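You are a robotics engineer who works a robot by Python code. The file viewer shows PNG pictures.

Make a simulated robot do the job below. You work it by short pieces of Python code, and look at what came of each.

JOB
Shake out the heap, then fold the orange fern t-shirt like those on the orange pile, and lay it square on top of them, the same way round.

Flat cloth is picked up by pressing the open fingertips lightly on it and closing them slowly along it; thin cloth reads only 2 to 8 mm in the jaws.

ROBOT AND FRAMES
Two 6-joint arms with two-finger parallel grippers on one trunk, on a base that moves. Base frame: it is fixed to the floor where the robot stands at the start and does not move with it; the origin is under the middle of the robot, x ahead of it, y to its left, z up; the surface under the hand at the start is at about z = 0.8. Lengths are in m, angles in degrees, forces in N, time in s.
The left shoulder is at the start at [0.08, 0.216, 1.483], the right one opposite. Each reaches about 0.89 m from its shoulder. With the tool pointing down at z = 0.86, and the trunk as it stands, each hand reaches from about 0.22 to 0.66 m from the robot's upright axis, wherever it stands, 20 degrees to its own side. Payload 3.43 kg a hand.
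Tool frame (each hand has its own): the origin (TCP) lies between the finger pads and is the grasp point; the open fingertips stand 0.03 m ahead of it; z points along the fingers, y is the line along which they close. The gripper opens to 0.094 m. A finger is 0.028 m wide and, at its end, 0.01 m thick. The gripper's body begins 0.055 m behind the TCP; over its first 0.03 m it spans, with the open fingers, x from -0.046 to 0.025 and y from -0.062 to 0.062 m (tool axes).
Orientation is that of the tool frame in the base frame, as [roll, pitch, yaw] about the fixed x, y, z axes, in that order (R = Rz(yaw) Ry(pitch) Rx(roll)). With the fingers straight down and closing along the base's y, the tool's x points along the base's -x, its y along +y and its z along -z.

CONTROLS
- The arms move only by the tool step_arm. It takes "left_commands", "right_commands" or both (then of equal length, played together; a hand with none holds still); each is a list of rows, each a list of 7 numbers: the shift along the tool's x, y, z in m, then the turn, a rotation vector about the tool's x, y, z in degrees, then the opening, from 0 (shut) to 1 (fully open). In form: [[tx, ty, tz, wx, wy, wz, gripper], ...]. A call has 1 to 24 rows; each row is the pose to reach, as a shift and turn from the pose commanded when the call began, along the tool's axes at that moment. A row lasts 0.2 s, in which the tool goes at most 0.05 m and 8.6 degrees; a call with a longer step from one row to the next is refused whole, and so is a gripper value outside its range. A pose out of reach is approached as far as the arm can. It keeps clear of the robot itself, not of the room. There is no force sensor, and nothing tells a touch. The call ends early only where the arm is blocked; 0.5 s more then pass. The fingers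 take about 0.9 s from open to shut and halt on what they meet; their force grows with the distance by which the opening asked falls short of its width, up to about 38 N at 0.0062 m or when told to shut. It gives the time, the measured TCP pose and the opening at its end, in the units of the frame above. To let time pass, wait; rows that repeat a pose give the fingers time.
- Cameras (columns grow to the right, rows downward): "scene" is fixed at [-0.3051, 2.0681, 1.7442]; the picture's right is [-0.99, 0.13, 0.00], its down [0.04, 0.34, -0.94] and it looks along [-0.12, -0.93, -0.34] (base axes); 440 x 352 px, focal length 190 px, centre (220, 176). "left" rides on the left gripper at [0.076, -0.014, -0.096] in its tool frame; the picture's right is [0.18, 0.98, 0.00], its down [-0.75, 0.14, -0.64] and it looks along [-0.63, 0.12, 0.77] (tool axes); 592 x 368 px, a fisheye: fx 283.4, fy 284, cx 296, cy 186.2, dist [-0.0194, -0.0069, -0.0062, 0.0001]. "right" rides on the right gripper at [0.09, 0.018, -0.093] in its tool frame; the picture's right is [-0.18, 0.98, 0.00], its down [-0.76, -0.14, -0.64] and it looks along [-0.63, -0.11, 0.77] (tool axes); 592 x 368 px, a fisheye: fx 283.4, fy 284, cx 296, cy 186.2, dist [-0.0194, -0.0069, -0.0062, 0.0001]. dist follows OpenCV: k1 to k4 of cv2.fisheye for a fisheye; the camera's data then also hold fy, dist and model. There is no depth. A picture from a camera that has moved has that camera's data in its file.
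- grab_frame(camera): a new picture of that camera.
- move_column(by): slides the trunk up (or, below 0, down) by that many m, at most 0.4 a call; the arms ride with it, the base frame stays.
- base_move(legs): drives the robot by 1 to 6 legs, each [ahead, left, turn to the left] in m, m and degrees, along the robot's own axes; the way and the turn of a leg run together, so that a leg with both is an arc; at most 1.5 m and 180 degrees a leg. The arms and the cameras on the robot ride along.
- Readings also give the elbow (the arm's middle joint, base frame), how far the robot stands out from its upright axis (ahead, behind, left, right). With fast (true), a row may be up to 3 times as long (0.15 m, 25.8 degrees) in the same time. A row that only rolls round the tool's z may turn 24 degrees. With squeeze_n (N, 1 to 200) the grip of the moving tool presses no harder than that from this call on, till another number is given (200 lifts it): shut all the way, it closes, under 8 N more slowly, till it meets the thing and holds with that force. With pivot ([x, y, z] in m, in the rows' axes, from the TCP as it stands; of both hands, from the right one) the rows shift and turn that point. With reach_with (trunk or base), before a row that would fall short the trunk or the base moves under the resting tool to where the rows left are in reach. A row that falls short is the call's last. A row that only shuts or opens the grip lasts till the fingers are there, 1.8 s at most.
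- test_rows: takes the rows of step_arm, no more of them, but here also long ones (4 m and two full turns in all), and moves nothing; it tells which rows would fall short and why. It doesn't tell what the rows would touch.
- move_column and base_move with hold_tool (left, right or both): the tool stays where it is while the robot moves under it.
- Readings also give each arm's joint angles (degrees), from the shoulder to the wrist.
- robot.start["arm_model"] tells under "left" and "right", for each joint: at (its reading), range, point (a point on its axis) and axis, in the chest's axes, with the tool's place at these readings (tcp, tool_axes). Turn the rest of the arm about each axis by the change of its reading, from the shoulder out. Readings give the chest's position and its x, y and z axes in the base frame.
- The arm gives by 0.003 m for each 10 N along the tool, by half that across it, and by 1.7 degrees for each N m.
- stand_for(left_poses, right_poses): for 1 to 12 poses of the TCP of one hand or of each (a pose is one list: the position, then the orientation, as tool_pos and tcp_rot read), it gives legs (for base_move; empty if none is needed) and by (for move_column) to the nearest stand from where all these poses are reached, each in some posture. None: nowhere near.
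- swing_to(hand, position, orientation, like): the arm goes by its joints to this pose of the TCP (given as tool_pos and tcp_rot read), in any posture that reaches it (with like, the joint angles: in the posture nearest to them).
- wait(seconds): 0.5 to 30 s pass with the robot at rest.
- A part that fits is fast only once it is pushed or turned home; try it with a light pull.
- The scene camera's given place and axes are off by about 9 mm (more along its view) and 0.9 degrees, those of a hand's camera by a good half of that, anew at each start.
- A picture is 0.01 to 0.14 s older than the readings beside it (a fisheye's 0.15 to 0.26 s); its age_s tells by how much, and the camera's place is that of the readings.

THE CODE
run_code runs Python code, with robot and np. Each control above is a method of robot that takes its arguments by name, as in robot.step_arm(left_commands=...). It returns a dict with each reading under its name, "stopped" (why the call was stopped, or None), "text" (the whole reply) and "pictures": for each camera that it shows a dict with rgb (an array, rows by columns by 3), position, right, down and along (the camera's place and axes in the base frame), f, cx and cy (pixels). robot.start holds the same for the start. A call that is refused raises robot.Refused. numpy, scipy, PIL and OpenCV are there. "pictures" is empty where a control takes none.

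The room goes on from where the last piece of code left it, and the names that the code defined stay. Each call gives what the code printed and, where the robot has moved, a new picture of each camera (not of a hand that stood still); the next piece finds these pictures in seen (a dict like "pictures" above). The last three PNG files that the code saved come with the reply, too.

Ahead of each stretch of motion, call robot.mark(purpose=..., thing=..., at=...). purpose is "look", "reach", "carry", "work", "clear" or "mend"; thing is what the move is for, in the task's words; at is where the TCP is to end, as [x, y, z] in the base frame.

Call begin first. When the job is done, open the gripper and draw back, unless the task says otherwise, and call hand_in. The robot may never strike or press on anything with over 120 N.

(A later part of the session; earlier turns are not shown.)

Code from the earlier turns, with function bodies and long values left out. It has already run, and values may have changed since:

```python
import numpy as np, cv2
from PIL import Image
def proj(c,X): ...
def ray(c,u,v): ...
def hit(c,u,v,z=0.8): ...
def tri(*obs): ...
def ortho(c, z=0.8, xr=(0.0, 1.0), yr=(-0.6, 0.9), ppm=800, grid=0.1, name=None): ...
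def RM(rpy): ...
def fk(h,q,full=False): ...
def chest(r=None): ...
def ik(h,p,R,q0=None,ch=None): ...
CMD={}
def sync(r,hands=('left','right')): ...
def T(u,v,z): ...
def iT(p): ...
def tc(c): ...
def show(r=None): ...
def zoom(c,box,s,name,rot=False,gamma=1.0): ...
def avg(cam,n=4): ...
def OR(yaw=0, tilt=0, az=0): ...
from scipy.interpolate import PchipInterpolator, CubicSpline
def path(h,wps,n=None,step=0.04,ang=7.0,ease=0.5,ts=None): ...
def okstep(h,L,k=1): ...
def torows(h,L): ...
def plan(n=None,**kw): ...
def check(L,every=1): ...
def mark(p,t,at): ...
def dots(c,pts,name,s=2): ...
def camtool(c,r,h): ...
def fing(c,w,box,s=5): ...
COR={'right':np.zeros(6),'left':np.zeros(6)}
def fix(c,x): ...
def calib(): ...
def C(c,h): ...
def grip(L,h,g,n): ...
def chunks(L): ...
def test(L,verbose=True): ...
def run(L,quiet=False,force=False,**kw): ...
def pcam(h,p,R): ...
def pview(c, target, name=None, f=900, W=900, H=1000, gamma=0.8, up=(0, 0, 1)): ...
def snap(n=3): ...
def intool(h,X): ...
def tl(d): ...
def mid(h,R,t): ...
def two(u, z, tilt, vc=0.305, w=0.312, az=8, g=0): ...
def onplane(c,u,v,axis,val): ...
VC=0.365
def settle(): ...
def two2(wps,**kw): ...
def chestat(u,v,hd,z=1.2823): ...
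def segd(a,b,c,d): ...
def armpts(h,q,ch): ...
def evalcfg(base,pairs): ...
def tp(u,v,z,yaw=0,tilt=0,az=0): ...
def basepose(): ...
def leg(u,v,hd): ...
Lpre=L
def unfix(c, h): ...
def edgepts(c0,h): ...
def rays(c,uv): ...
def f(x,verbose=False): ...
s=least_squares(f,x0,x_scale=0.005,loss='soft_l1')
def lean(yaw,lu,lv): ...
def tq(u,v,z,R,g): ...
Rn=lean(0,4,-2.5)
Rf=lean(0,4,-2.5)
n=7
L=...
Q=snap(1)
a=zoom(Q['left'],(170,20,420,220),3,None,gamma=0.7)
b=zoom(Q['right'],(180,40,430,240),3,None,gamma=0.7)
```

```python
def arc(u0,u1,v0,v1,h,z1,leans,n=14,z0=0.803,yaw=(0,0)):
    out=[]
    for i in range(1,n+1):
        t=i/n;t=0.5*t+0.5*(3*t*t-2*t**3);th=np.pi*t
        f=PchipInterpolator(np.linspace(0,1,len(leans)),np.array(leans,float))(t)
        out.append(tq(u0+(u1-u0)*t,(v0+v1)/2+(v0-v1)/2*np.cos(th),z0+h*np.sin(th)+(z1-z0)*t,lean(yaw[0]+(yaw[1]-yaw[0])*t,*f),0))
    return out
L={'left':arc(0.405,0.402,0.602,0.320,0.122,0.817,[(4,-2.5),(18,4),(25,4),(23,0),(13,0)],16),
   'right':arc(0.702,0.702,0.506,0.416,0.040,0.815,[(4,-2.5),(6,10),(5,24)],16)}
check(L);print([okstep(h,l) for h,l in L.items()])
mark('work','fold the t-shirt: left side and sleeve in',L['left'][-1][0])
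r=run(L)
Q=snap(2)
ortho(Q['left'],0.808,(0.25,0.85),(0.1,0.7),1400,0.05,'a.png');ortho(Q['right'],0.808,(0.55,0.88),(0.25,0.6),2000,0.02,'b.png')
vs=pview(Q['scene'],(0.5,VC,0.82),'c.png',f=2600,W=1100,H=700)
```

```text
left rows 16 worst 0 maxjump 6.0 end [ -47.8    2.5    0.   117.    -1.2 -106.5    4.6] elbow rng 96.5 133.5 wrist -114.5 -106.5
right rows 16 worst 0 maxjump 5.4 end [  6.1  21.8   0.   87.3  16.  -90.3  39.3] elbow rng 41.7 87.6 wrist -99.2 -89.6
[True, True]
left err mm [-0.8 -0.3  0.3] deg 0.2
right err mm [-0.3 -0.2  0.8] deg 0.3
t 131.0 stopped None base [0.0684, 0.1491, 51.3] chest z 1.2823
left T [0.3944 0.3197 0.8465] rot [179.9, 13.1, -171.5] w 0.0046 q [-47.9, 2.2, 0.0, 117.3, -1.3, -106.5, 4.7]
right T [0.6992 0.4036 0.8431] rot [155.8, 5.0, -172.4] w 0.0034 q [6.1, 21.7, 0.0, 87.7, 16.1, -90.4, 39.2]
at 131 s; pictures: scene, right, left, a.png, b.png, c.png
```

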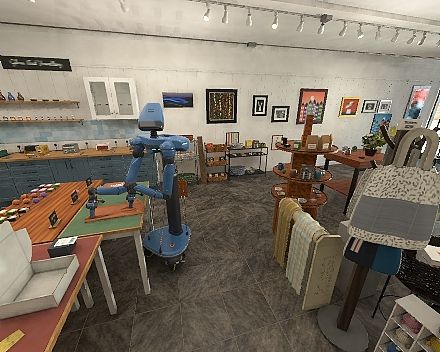

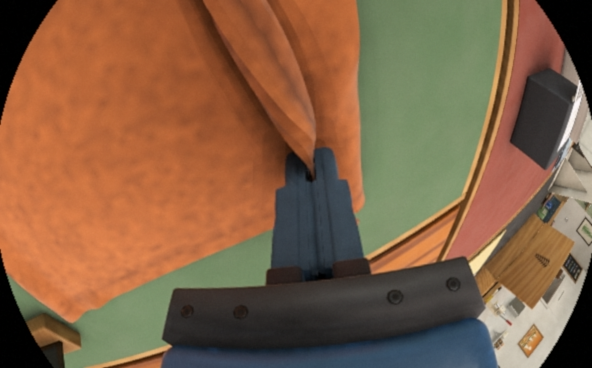

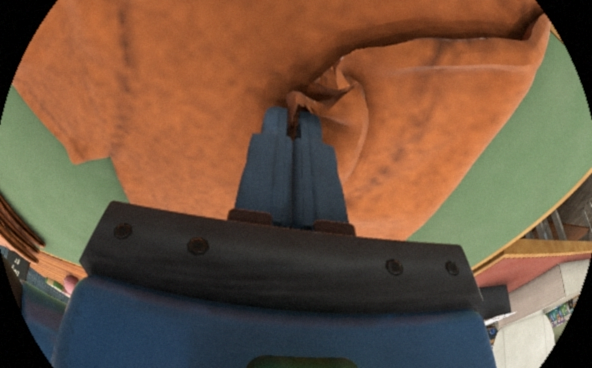

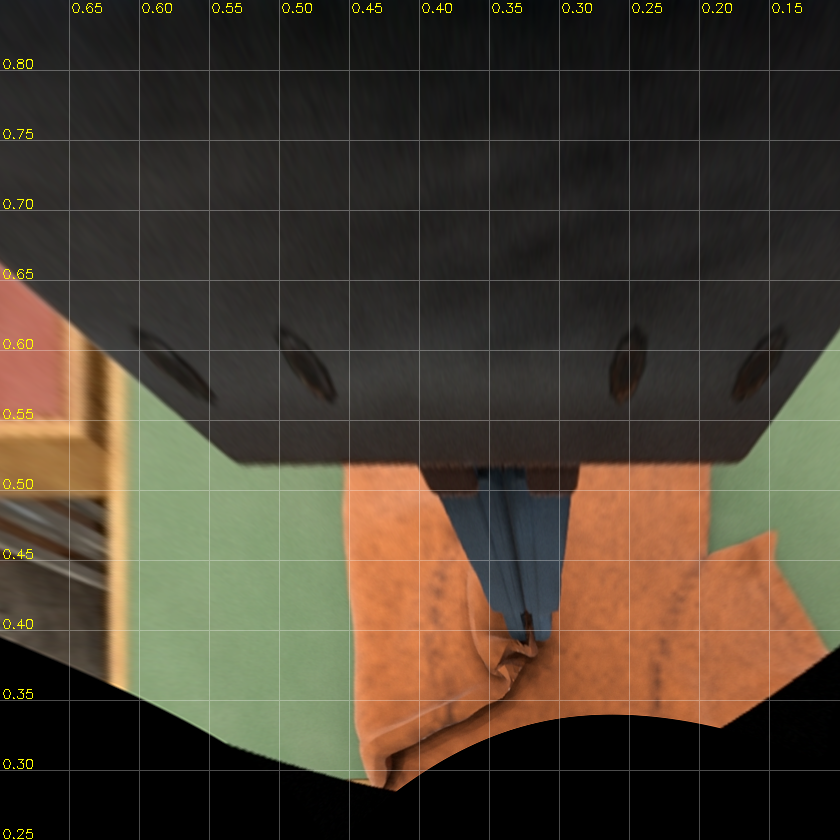

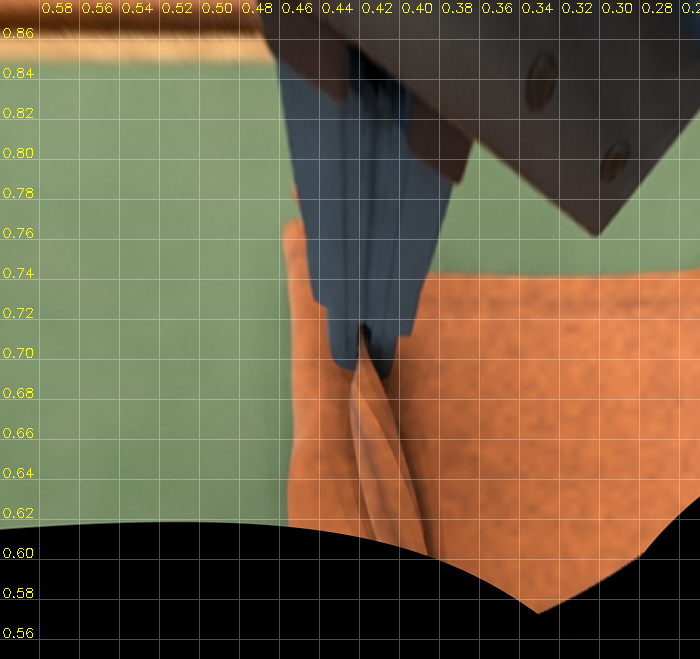

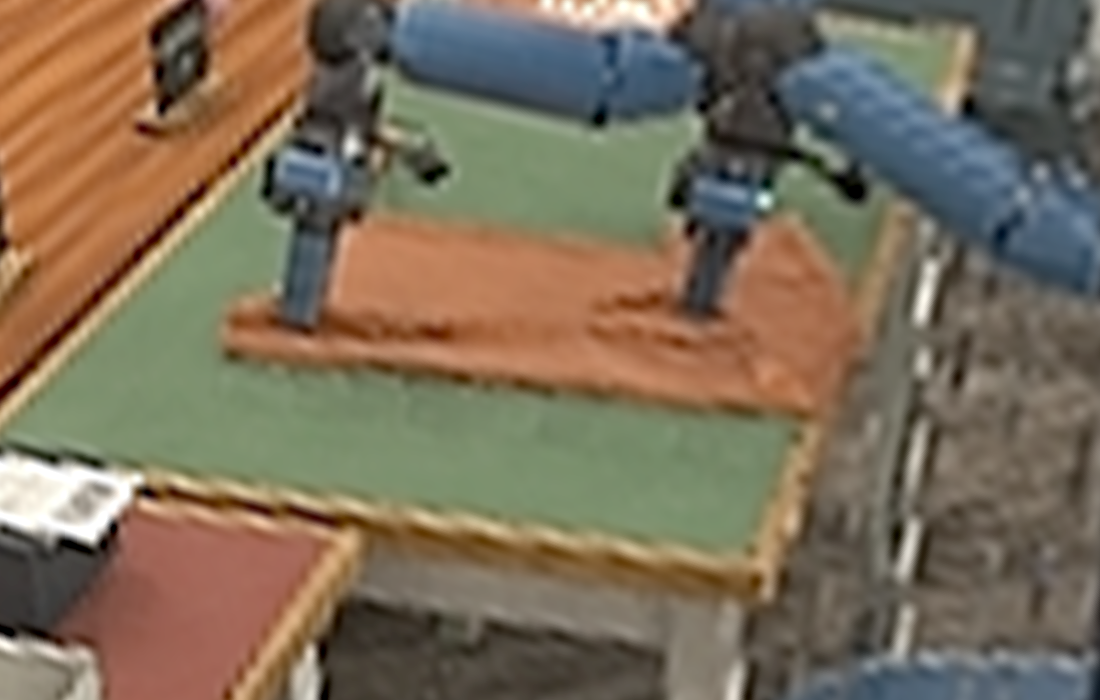

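```python
mark('clear','t-shirt (left flap)',T(0.38,0.33,0.92))
pl,Rl=CMD['left'];pr,Rr=CMD['right']
L={'left':[(pl,Rl,0.3)],'right':[(pr,Rr,0.3)]}
L2=plan(left=[(pl+T(0,-0.012,0.025),Rl,0.35),tq(0.42,0.325,0.92,lean(0,25,0),0.48)],right=[(pr+T(0,-0.015,0.025),Rr,0.35),tq(0.69,0.39,0.92,lean(0,16,6),0.48)],step=0.025)
for h in L: L[h]+=[(p,R,max(g,0.3)) for p,R,g in L2[h]]
check(L)
r=run(L)
Q=snap(2);Qg=Q
ortho(Q['left'],0.808,(0.25,0.85),(0.05,0.65),1400,0.05,'a.png');ortho(Q['right'],0.808,(0.5,0.88),(0.1,0.6),1800,0.02,'b.png')
vs=pview(Q['scene'],(0.5,VC,0.82),'c.png',f=2600,W=1100,H=700)
```

```text
left rows 7 worst 0 maxjump 3.4 end [ -47.3    6.     0.   131.1   -2.1 -112.1    3.4] elbow rng 117.1 131.1 wrist -112.1 -106.5
right rows 7 worst 0 maxjump 6.5 end [  -2.6   26.8    0.   101.8   -7.7 -112.8   41.3] elbow rng 87.4 101.8 wrist -112.8 -90.3
left err mm [-1.2  0.3  0.3] deg 0.1
right err mm [-0.2  0.3  1. ] deg 0.2
t 134.1 stopped None base [0.0684, 0.1491, 51.3] chest z 1.2823
left T [0.4062 0.3253 0.9475] rot [-179.9, 25.1, -171.6] w 0.0455 q [-47.3, 5.8, 0.0, 131.4, -2.0, -112.1, 3.4]
right T [0.6816 0.3872 0.9497] rot [173.9, 15.8, -172.3] w 0.0454 q [-2.5, 27.0, 0.0, 101.8, -7.5, -113.1, 41.1]
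at 134 s; pictures: scene, right, left, a.png, b.png, c.png
```

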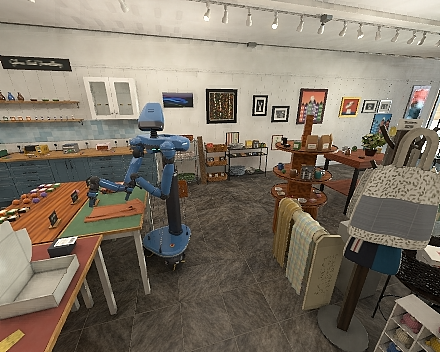

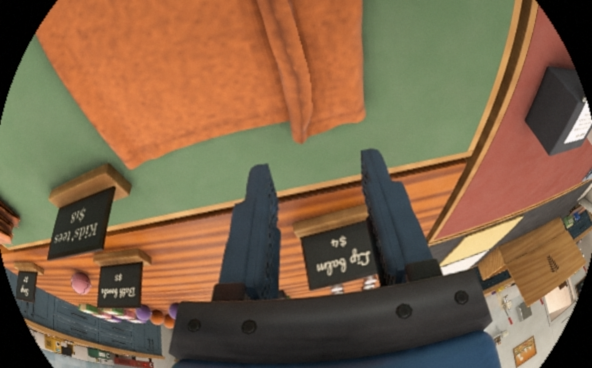

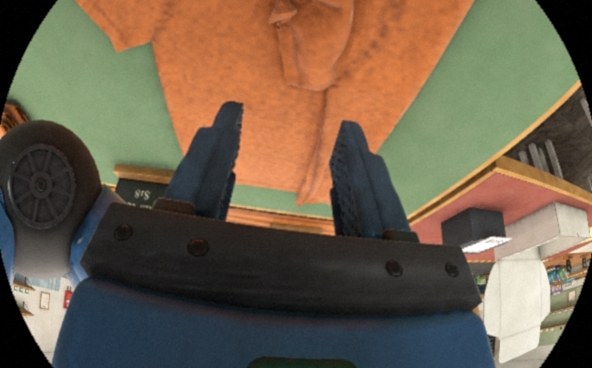

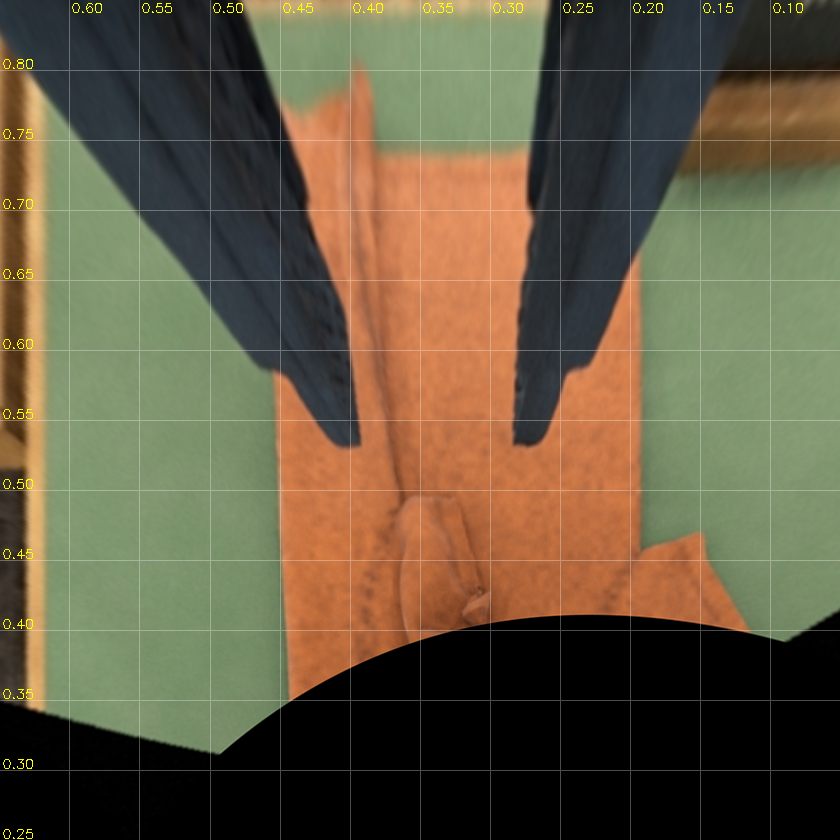

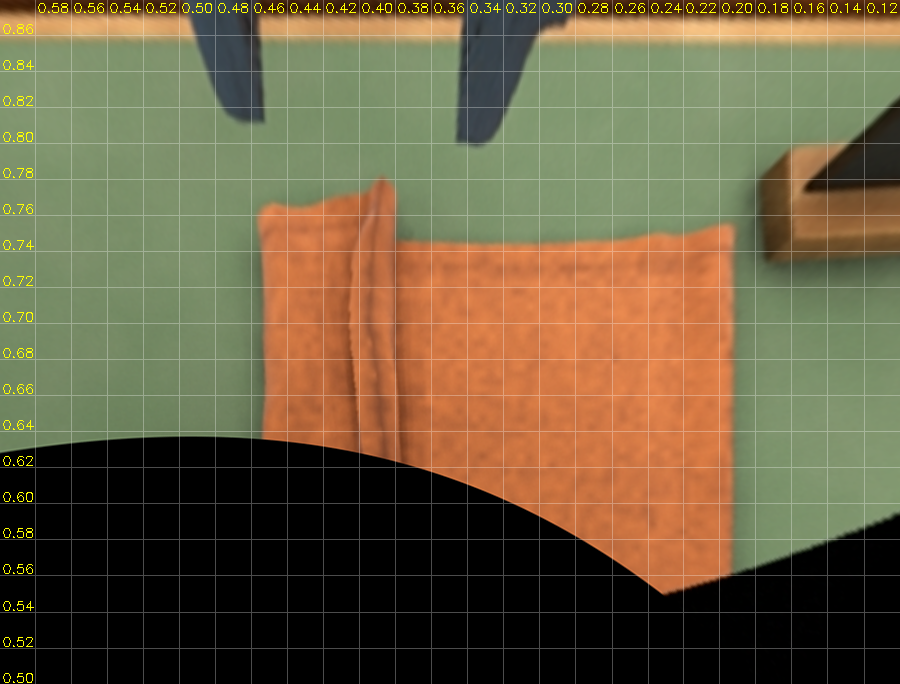

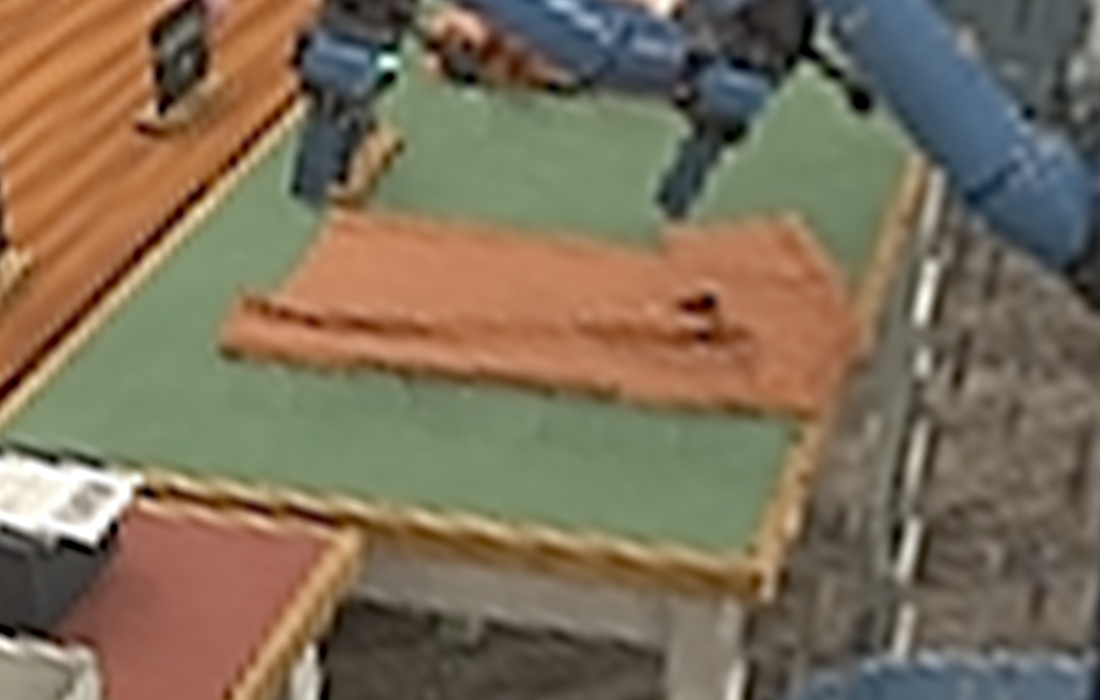

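```python
mark('reach','t-shirt: right sleeve and right side',T(0.70,0.21,0.83))
r=robot.base_move(legs=[leg(0.09,-0.05,42)]);settle();print(basepose())
L=plan(left=[tq(0.385,0.135,0.86,lean(0,14,0),0.48)],right=[tq(0.69,0.21,0.865,lean(0,8,2),0.48)],step=0.02);check(L)
r=run(L)
Q=snap(2)
ortho(Q['left'],0.806,(0.28,0.63),(0.03,0.48),2400,0.02,'a.png');ortho(Q['right'],0.804,(0.58,0.85),(0.1,0.48),2400,0.02,'b.png');
```

```text
(np.float64(0.0894), np.float64(-0.0479), 41.800000000000004)
left rows 4 worst 0 maxjump 1.7 end [ -47.4    2.2    0.   125.8   -1.4 -114.     4.8] elbow rng 125.8 130.3 wrist -114.0 -112.5
right rows 4 worst 0 maxjump 4.2 end [  -2.6   29.5    0.    87.8   -4.5 -110.1   42.6] elbow rng 87.8 99.1 wrist -112.6 -110.1
left err mm [-0.3  0.3 -0. ] deg 0.3
right err mm [ 0.3 -0.  -0.6] deg 0.3
t 138.5 stopped None base [0.0954, -0.0343, 50.2] chest z 1.2823
left T [0.3774 0.1353 0.8891] rot [179.8, 14.1, -171.5] w 0.0455 q [-47.6, 2.1, 0.0, 126.0, -1.7, -114.0, 5.0]
right T [0.6861 0.2089 0.8941] rot [177.8, 8.1, -172.0] w 0.0454 q [-2.6, 29.3, 0.0, 88.0, -4.4, -109.9, 42.8]
at 139 s; pictures: scene, right, left, a.png, b.png
```

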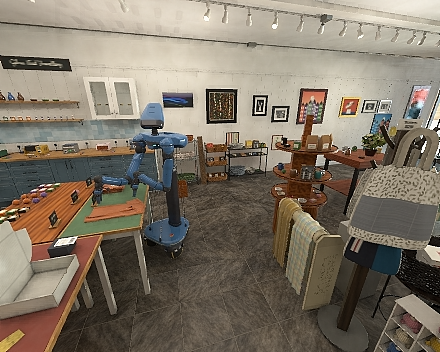

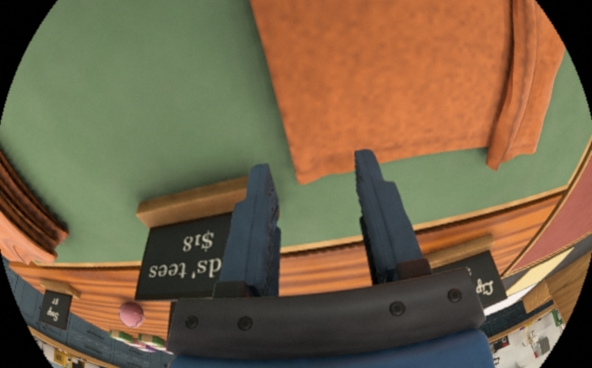

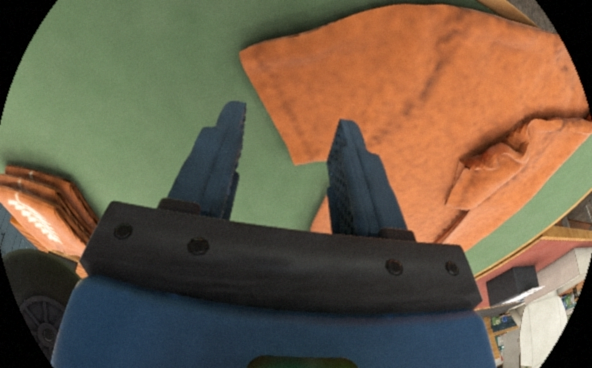

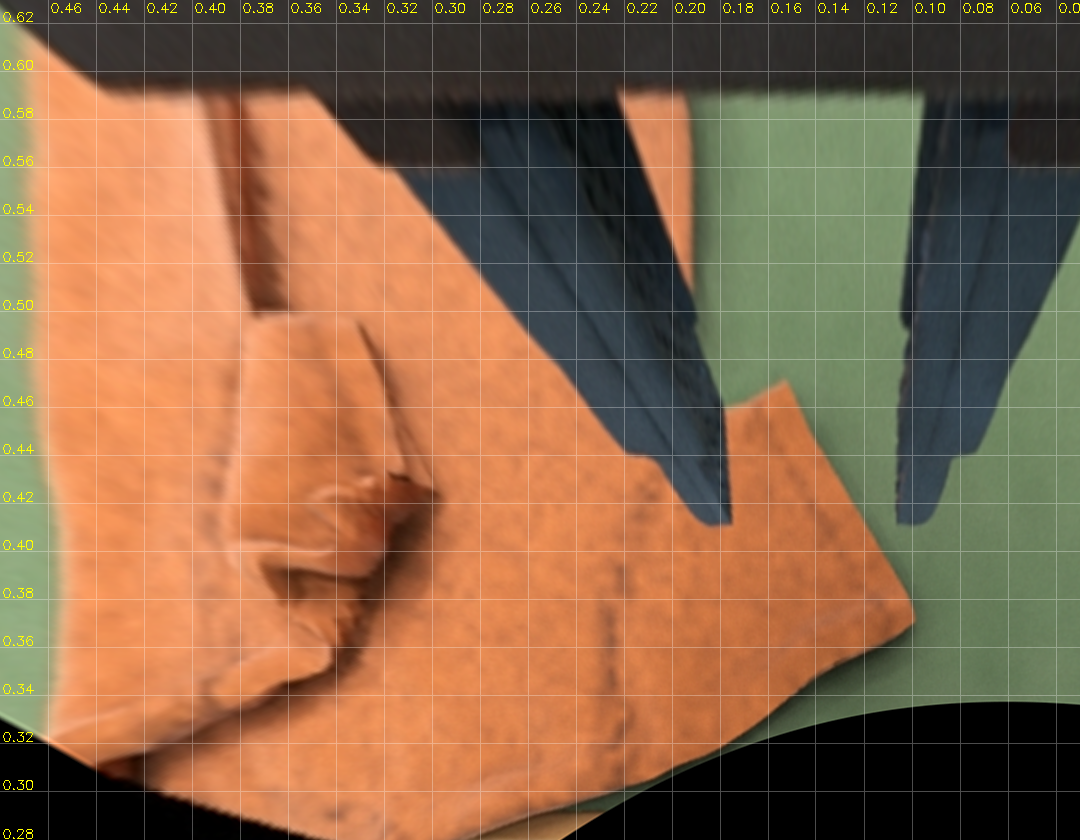

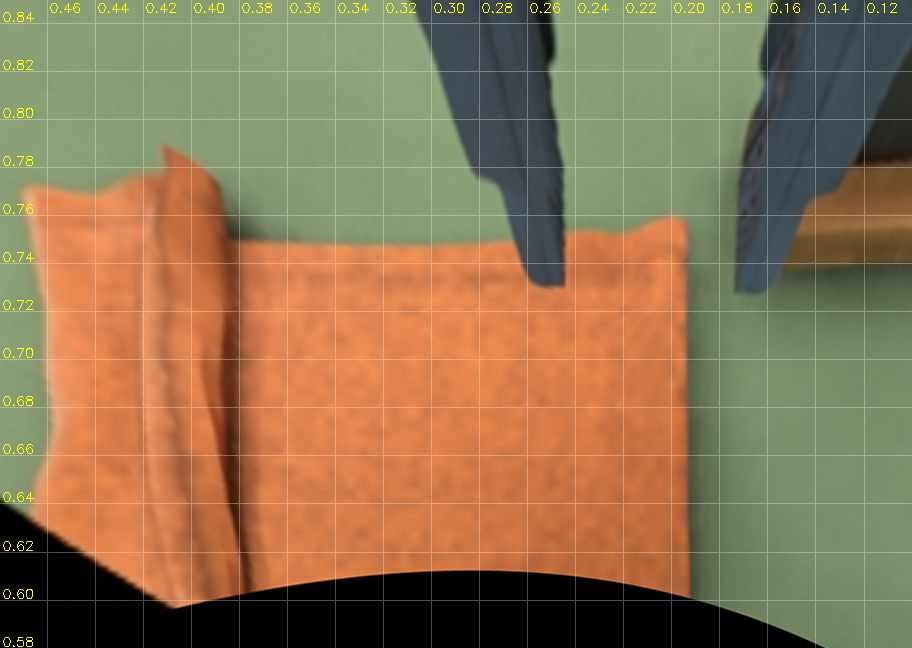

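```python
v1=pview(Q['left'],(0.41,0.34,0.815),'a.png',f=1600,W=1000,H=700,gamma=0.8)
v2=pview(Qg['left'],(0.43,0.34,0.815),'b.png',f=1600,W=800,H=700,gamma=0.8,up=(1,0,0))
```

```text
at 139 s; pictures: a.png, b.png
```

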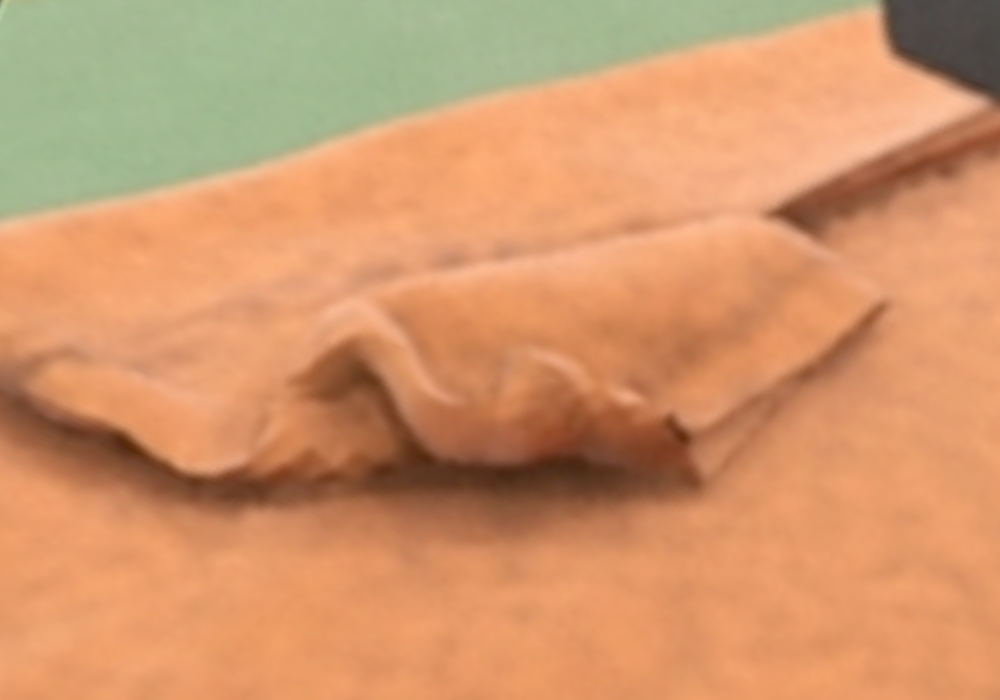

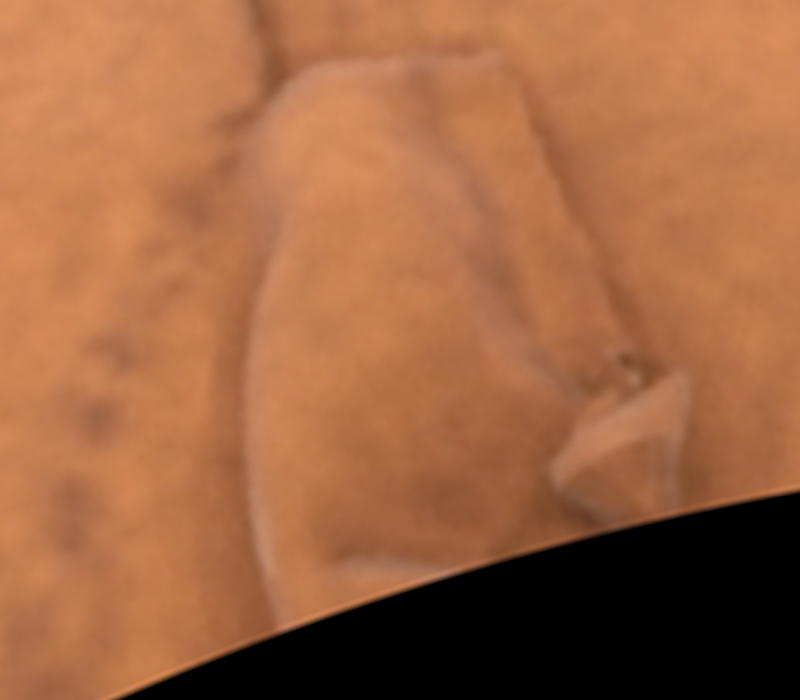

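```python
for nm,a,b in (('cuff bottom',(887,303),(497,52)),('kink',(675,420),(625,358)),('tipfold',(530,350),(555,470)),('tip',(700,485),(688,372)),('ridge',(350,298),(275,600)),('ridge2',(560,258),(245,380))):
    print(nm,tri((v1,*a),(v2,*b)))
for uv in ((350,298),(205,472),(50,360),(440,460),(330,470)): print(uv,hit(v1,*uv,0.812).round(3),hit(v1,*uv,0.825).round(3))
```

```text
cuff bottom (array([0.49030309, 0.32441706, 0.81052758]), [0.0011, 0.0011])
kink (array([0.42677208, 0.30813456, 0.81275317]), [0.0004, 0.0004])
tipfold (array([0.40227248, 0.31844524, 0.82791285]), [0.001, 0.001])
tip (array([0.42722959, 0.29921538, 0.80521458]), [0.0015, 0.0015])
ridge (array([0.38703116, 0.35434708, 0.825191  ]), [0.0003, 0.0003])
ridge2 (array([0.43213508, 0.36213906, 0.81506492]), [0.0046, 0.0046])
(350, 298) [0.397 0.376 0.812] [0.387 0.355 0.825]
(205, 472) [0.351 0.335 0.812] [0.345 0.317 0.825]
(50, 360) [0.339 0.383 0.812] [0.335 0.361 0.825]
(440, 460) [0.386 0.319 0.812] [0.377 0.302 0.825]
(330, 470) [0.369 0.325 0.812] [0.362 0.308 0.825]
at 139 s; pictures: none, as the robot has not moved
```

```python
Rs=lean(0,6,8)
L=plan(left=[tq(0.395,0.33,0.865,lean(0,14,6),0.12),tq(0.397,0.378,0.835,Rs,0.1),tq(0.397,0.374,0.8115,Rs,0.1)],step=0.035,ease=0.7)
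L['left']+=[tq(0.397-0.012*t,0.374-0.09*t,0.8115-0.003*t,Rs,0.1) for t in np.linspace(0,1,7)[1:]]
L['left']+=[tq(0.385,0.265,0.83,lean(0,9,6),0.2),tq(0.385,0.225,0.852,lean(0,13,4),0.35),tq(0.385,0.18,0.858,lean(0,14,2),0.48),tq(0.385,0.14,0.855,lean(0,13,2),0.48),tq(0.385,0.125,0.85,lean(0,12,2),0.48)]
check(L);print(okstep('left',L['left']))
mark('work','fold the t-shirt: smooth the left sleeve flat',T(0.385,0.284,0.84))
r=run(L)
Q=snap(2)
v1=pview(Q['left'],(0.41,0.34,0.815),'a.png',f=1600,W=1000,H=700,gamma=0.8)
ortho(Q['left'],0.806,(0.28,0.63),(0.03,0.48),2400,0.02,'b.png');
```

```text
left rows 21 worst 0 maxjump 7.0 end [ -50.4    2.9    0.   123.2   -4.1 -114.5    6.5] elbow rng 105.6 126.2 wrist -114.5 -107.7
True
left err mm [ 0.1 -0.5 -0.5] deg 0.2
t 143.1 stopped None base [0.0954, -0.0343, 50.2] chest z 1.2823
left T [0.3789 0.1235 0.8788] rot [177.8, 11.9, -171.8] w 0.0456 q [-50.6, 3.0, 0.0, 123.1, -4.4, -114.6, 6.7]
right T [0.6863 0.2084 0.8945] rot [177.8, 8.1, -172.0] w 0.0454 q [-2.5, 29.3, 0.0, 88.1, -4.4, -110.0, 42.8]
at 143 s; pictures: scene, left, a.png, b.png
```

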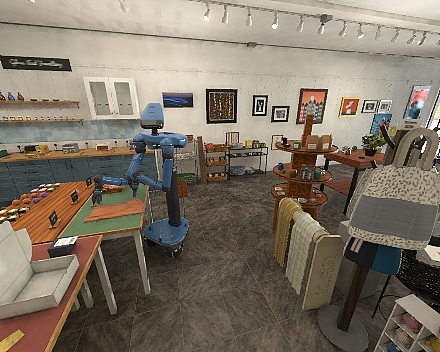

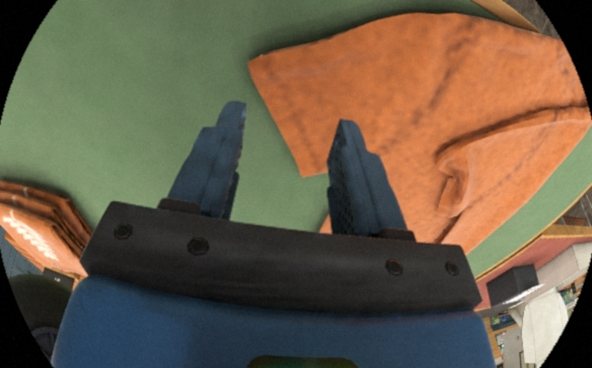

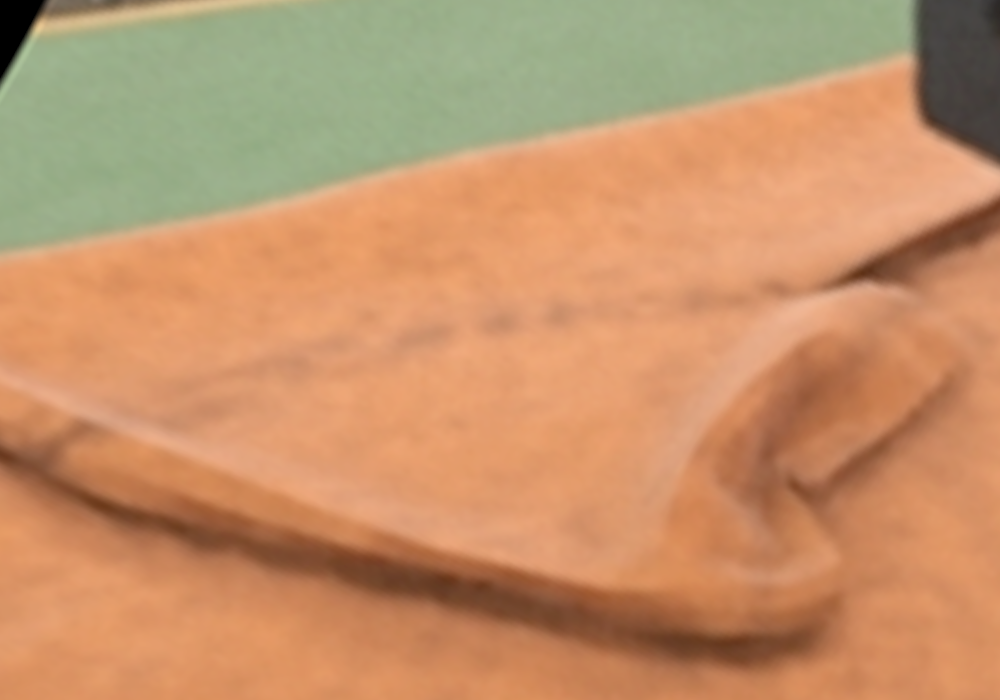

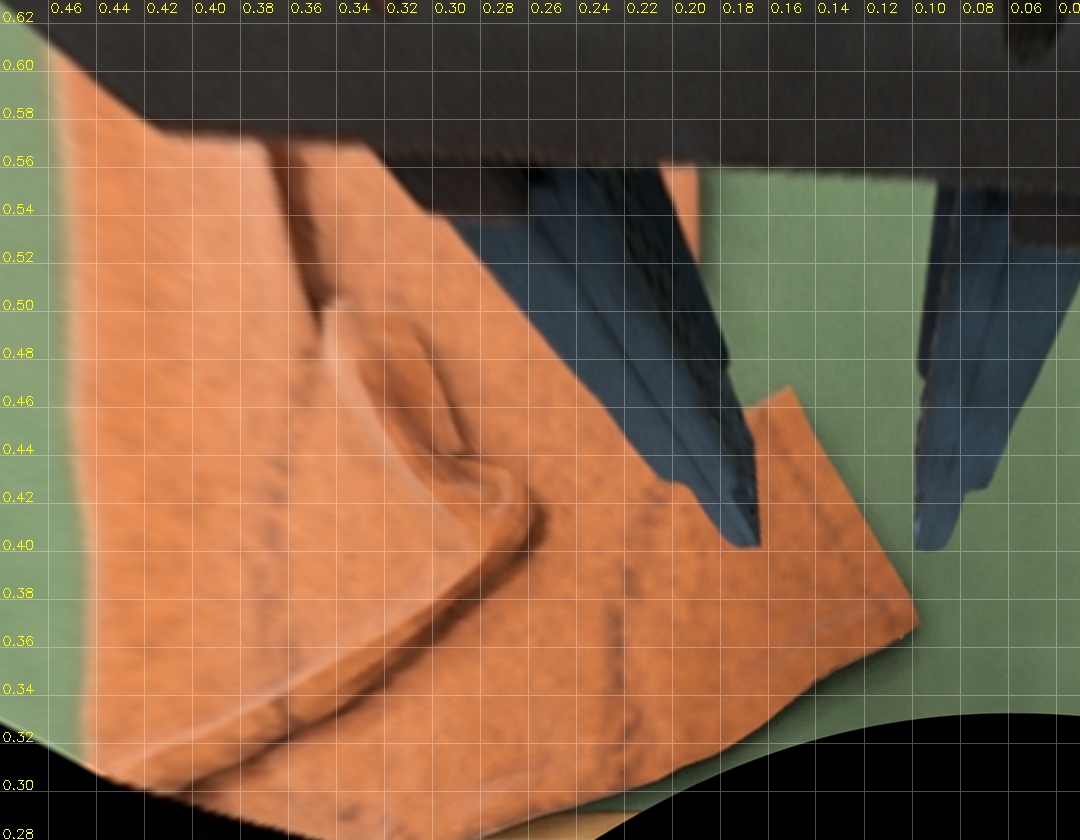

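```python
Rs=lean(0,3,1)
L=plan(left=[tq(0.395,0.31,0.855,lean(0,11,2),0.15),tq(0.40,0.362,0.83,lean(0,6,1),0.1),tq(0.40,0.364,0.806,Rs,0.1)],step=0.035,ease=0.8)
L['left']+=[tq(0.40,0.364+0.04*t,0.806,Rs,0.1) for t in np.linspace(0,1,6)[1:]]
check(L);print(okstep('left',L['left']))
mark('mend','t-shirt: roll the left fold back to its line',T(0.40,0.404,0.836))
r=run(L)
Q=snap(2)
ortho(Q['left'],0.807,(0.28,0.58),(0.15,0.55),2600,0.02,'b.png');
```

```text
left rows 15 worst 0.0012 maxjump 6.2 end [ -10.4   17.     0.    96.7    0.8 -110.6  -31.1] elbow rng 96.7 123.9 wrist -115.0 -110.6
True
left err mm [ 0.2 -0.6  0.2] deg 0.4
t 147.1 stopped None base [0.0954, -0.0343, 50.2] chest z 1.2823
left T [0.3986 0.4029 0.8362] rot [178.8, 3.1, -171.3] w 0.0096 q [-10.5, 16.9, 0.0, 96.9, 0.7, -110.6, -30.7]
right T [0.6861 0.2085 0.8946] rot [177.8, 8.1, -172.0] w 0.0454 q [-2.5, 29.3, 0.0, 88.1, -4.4, -110.0, 42.8]
at 147 s; pictures: scene, left, b.png
```

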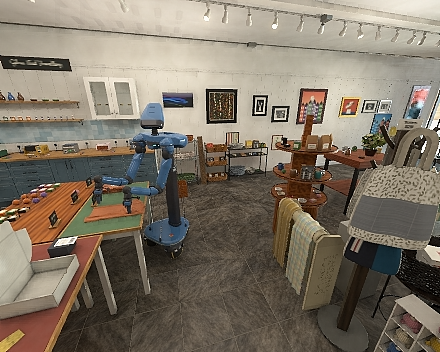

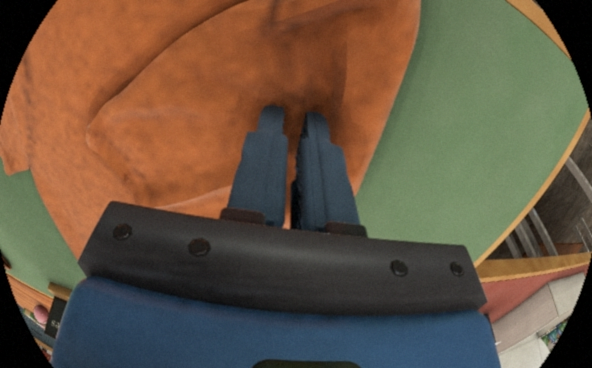

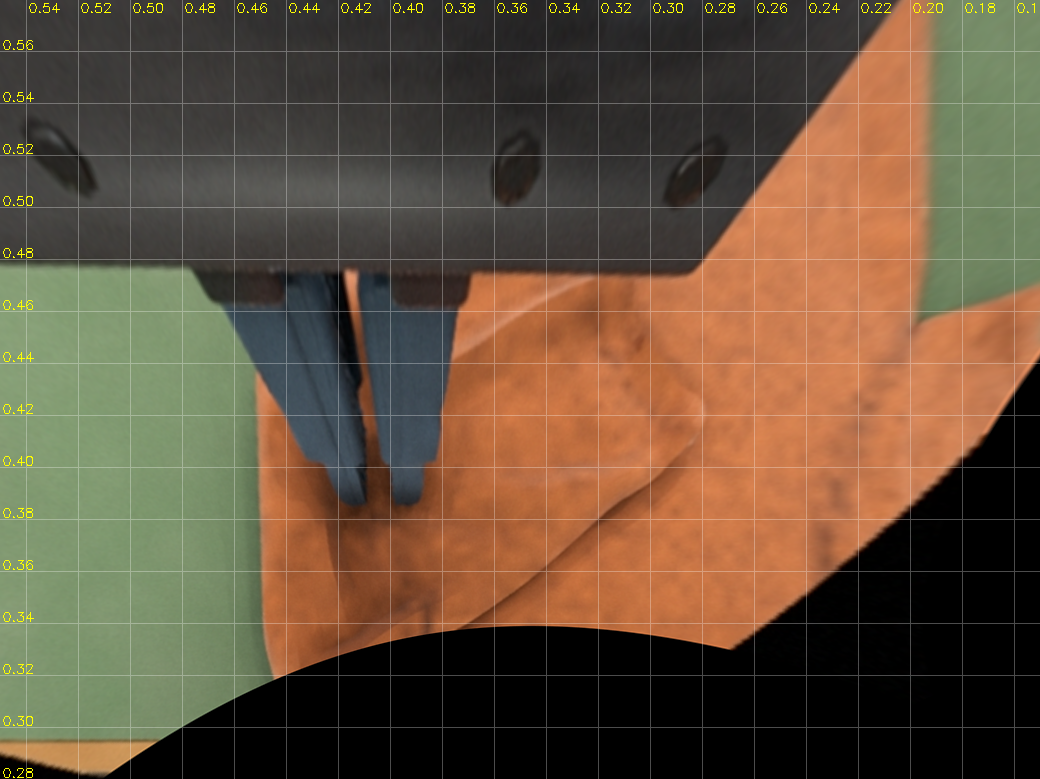

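```python
Rn=lean(29,3,3);Rf=lean(0,3,2.5)
mark('reach','t-shirt: right sleeve and right side',T(0.381,0.1235,0.83))
L=plan(left=[tq(0.398,0.39,0.84,lean(3,9,2),0.2),tq(0.385,0.20,0.85,lean(24,12,2),0.48),tq(0.381,0.125,0.825,lean(29,6,3),0.48),tq(0.381,0.1235,0.801,Rn,0.48)],
       right=[tq(0.70,0.209,0.83,Rf,0.48),tq(0.702,0.209,0.801,Rf,0.48)],step=0.03,ease=0.8);check(L)
r=run(L)
Q=snap(1)
a=zoom(Q['left'],(170,20,420,220),3,None,gamma=0.7);b=zoom(Q['right'],(180,40,430,240),3,None,gamma=0.7);Image.fromarray(np.hstack([a,b])).save('a.png')
```

```text
left rows 14 worst 0.0047 maxjump 8.9 end [ -50.5    4.8    0.   112.1   -3.7 -114.4   36.1] elbow rng 99.3 123.6 wrist -115.0 -111.4
right rows 14 worst 0 maxjump 1.5 end [ 1.000e-01  3.030e+01  0.000e+00  7.480e+01 -1.000e-01 -1.012e+02
  4.170e+01] elbow rng 74.8 87.4 wrist -109.9 -101.2
left hand would fall short: row 11 (row 11: joint 5 at its end (1 is at the shoulder); short by 0.009 m and 1.0 degrees; another posture of the arm reaches the last pose; with reach_with the robot looks for a place from which the rows are in reach)
Traceback (most recent call last):
  File "code63", line 6, in <module>
    r=run(L)
  File "code18", line 12, in run
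    if not force and not test(L,False): raise RuntimeError('not in reach')
                                        ^^^^^^^^^^^^^^^^^^^^^^^^^^^^^^^^^^
RuntimeError: not in reach
at 147 s; pictures: scene
```

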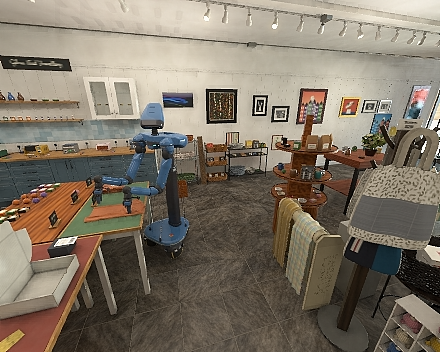

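```python
Rn=lean(29,4.5,5.3)
L=plan(left=[tq(0.398,0.39,0.84,lean(3,10,2),0.2),tq(0.385,0.20,0.85,lean(24,14,3),0.48),tq(0.381,0.125,0.825,lean(29,9,5),0.48),tq(0.381,0.1235,0.8015,Rn,0.48)],
       right=[tq(0.70,0.209,0.83,Rf,0.48),tq(0.702,0.209,0.801,Rf,0.48)],step=0.03,ease=0.8);check(L)
r=run(L)
Q=snap(1)
a=zoom(Q['left'],(170,20,420,220),3,None,gamma=0.7);b=zoom(Q['right'],(180,40,430,240),3,None,gamma=0.7);Image.fromarray(np.hstack([a,b])).save('a.png')
```

```text
left rows 14 worst 0 maxjump 9.0 end [ -52.1    4.1    0.   112.9   -6.5 -113.4   36.6] elbow rng 99.5 124.8 wrist -113.7 -111.2
right rows 14 worst 0 maxjump 1.5 end [ 1.000e-01  3.030e+01  0.000e+00  7.480e+01 -1.000e-01 -1.012e+02
  4.170e+01] elbow rng 74.8 87.4 wrist -109.9 -101.2
left err mm [ 0.6 -0.5  1.4] deg 0.4
right err mm [ 1.  -0.4  1.2] deg 0.2
t 150.4 stopped None base [0.0954, -0.0343, 50.2] chest z 1.2825
left T [0.3792 0.1202 0.8327] rot [177.7, 6.8, -142.6] w 0.0448 q [-52.2, 4.1, 0.0, 113.1, -6.7, -113.3, 36.7]
right T [0.7014 0.2073 0.8321] rot [177.6, 3.2, -171.6] w 0.0454 q [0.1, 30.4, 0.0, 74.8, -0.3, -101.2, 41.5]
at 150 s; pictures: scene, right, left, a.png
```

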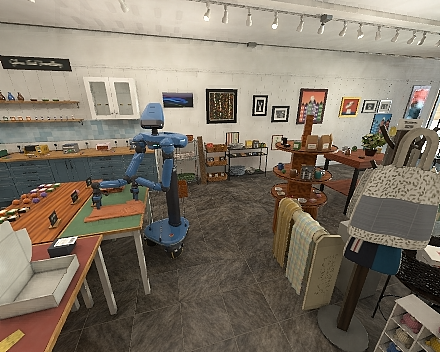

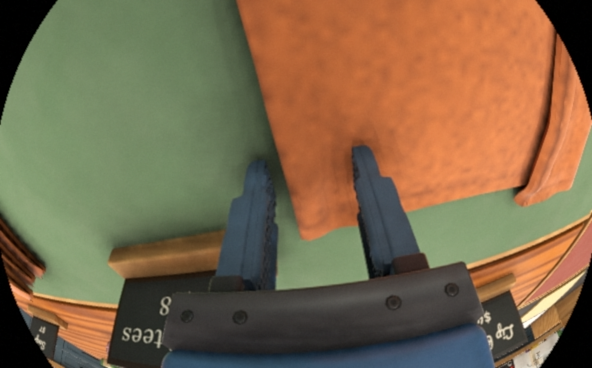

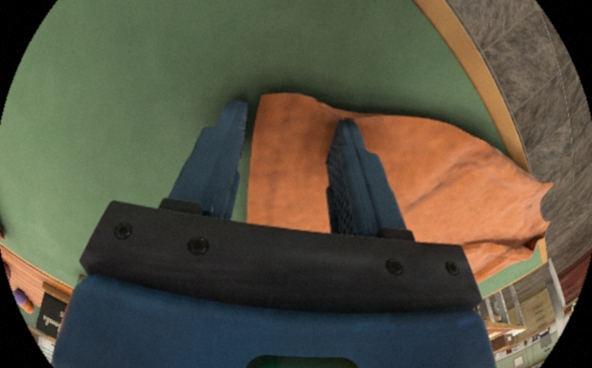

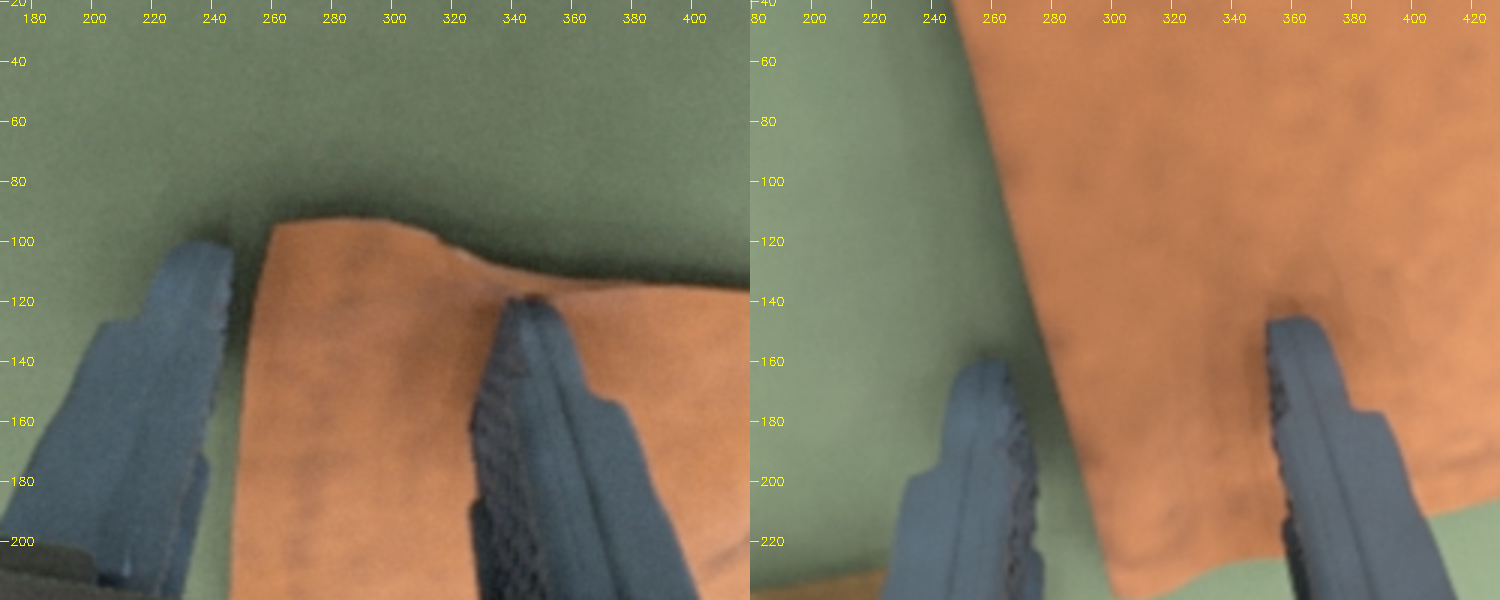

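```python
n=7
L={'left':[tq(0.381-0.005*(i+1)/n,0.1235+0.0085*(i+1)/n,0.8015,Rn,0.48*(1-(i+1)/n)) for i in range(n)],'right':[tq(0.702,0.209+0.009*(i+1)/n,0.801,Rf,0.48*(1-(i+1)/n)) for i in range(n)]}
r=run(L)
Q=snap(1)
a=zoom(Q['left'],(170,20,420,220),3,None,gamma=0.7);b=zoom(Q['right'],(180,40,430,240),3,None,gamma=0.7);Image.fromarray(np.hstack([a,b])).save('a.png')
assert r['left_grip_width']>0.002 and r['right_grip_width']>0.002
L={'left':arc(0.376,0.376,0.132,0.382,0.075,0.820,[(4.5,5.3),(16,3),(21,0),(21,-6),(17,-11)],16,yaw=(29,-25)),
   'right':arc(0.702,0.702,0.218,0.299,0.034,0.815,[(3,2.5),(6,-5),(8,-16)],16)}
check(L);print([okstep(h,l) for h,l in L.items()])
mark('work','fold the t-shirt: right side and sleeve in',L['left'][-1][0])
r=run(L)
Q=snap(2)
ortho(Q['left'],0.808,(0.25,0.6),(0.15,0.55),2400,0.02,'b.png');ortho(Q['right'],0.808,(0.55,0.85),(0.15,0.55),2400,0.02,'c.png');
```

```text
left err mm [ 1.6 -2.2  1.8] deg 0.2
right err mm [ 0.2 -2.1  1.6] deg 0.0
t 151.9 stopped None base [0.0955, -0.0344, 50.2] chest z 1.2823
left T [0.3753 0.127  0.8331] rot [177.5, 6.4, -142.6] w 0.0059 q [-51.1, 3.6, 0.0, 113.8, -6.5, -113.8, 35.7]
right T [0.7007 0.2145 0.8325] rot [177.5, 3.0, -171.7] w 0.0032 q [-0.5, 31.3, 0.0, 73.4, -0.2, -100.8, 42.3]
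left rows 16 worst 0 maxjump 8.8 end [  -1.     9.8    0.   106.7   20.6 -109.3  -57.6] elbow rng 106.7 132.4 wrist -113.3 -109.3
right rows 16 worst 0.002 maxjump 8.9 end [-12.3  63.3   0.   12.5 -15.9 -84.3  56.8] elbow rng 12.5 73.6 wrist -105.0 -84.3
[True, True]
left err mm [ 0.6 -0.  -0.6] deg 0.3
right err mm [-0.  -0.8  0.1] deg 0.2
t 155.5 stopped None base [0.0954, -0.0343, 50.2] chest z 1.2823
left T [0.3679 0.3876 0.8475] rot [-177.4, 20.1, 163.7] w 0.0034 q [-1.2, 9.5, 0.0, 107.1, 20.5, -109.1, -57.6]
right T [0.6979 0.3064 0.8436] rot [-164.0, 7.9, -170.3] w 0.0031 q [-12.2, 65.4, 0.0, 8.1, -16.0, -82.0, 57.2]
at 155 s; pictures: scene, right, left, a.png, b.png, c.png
```

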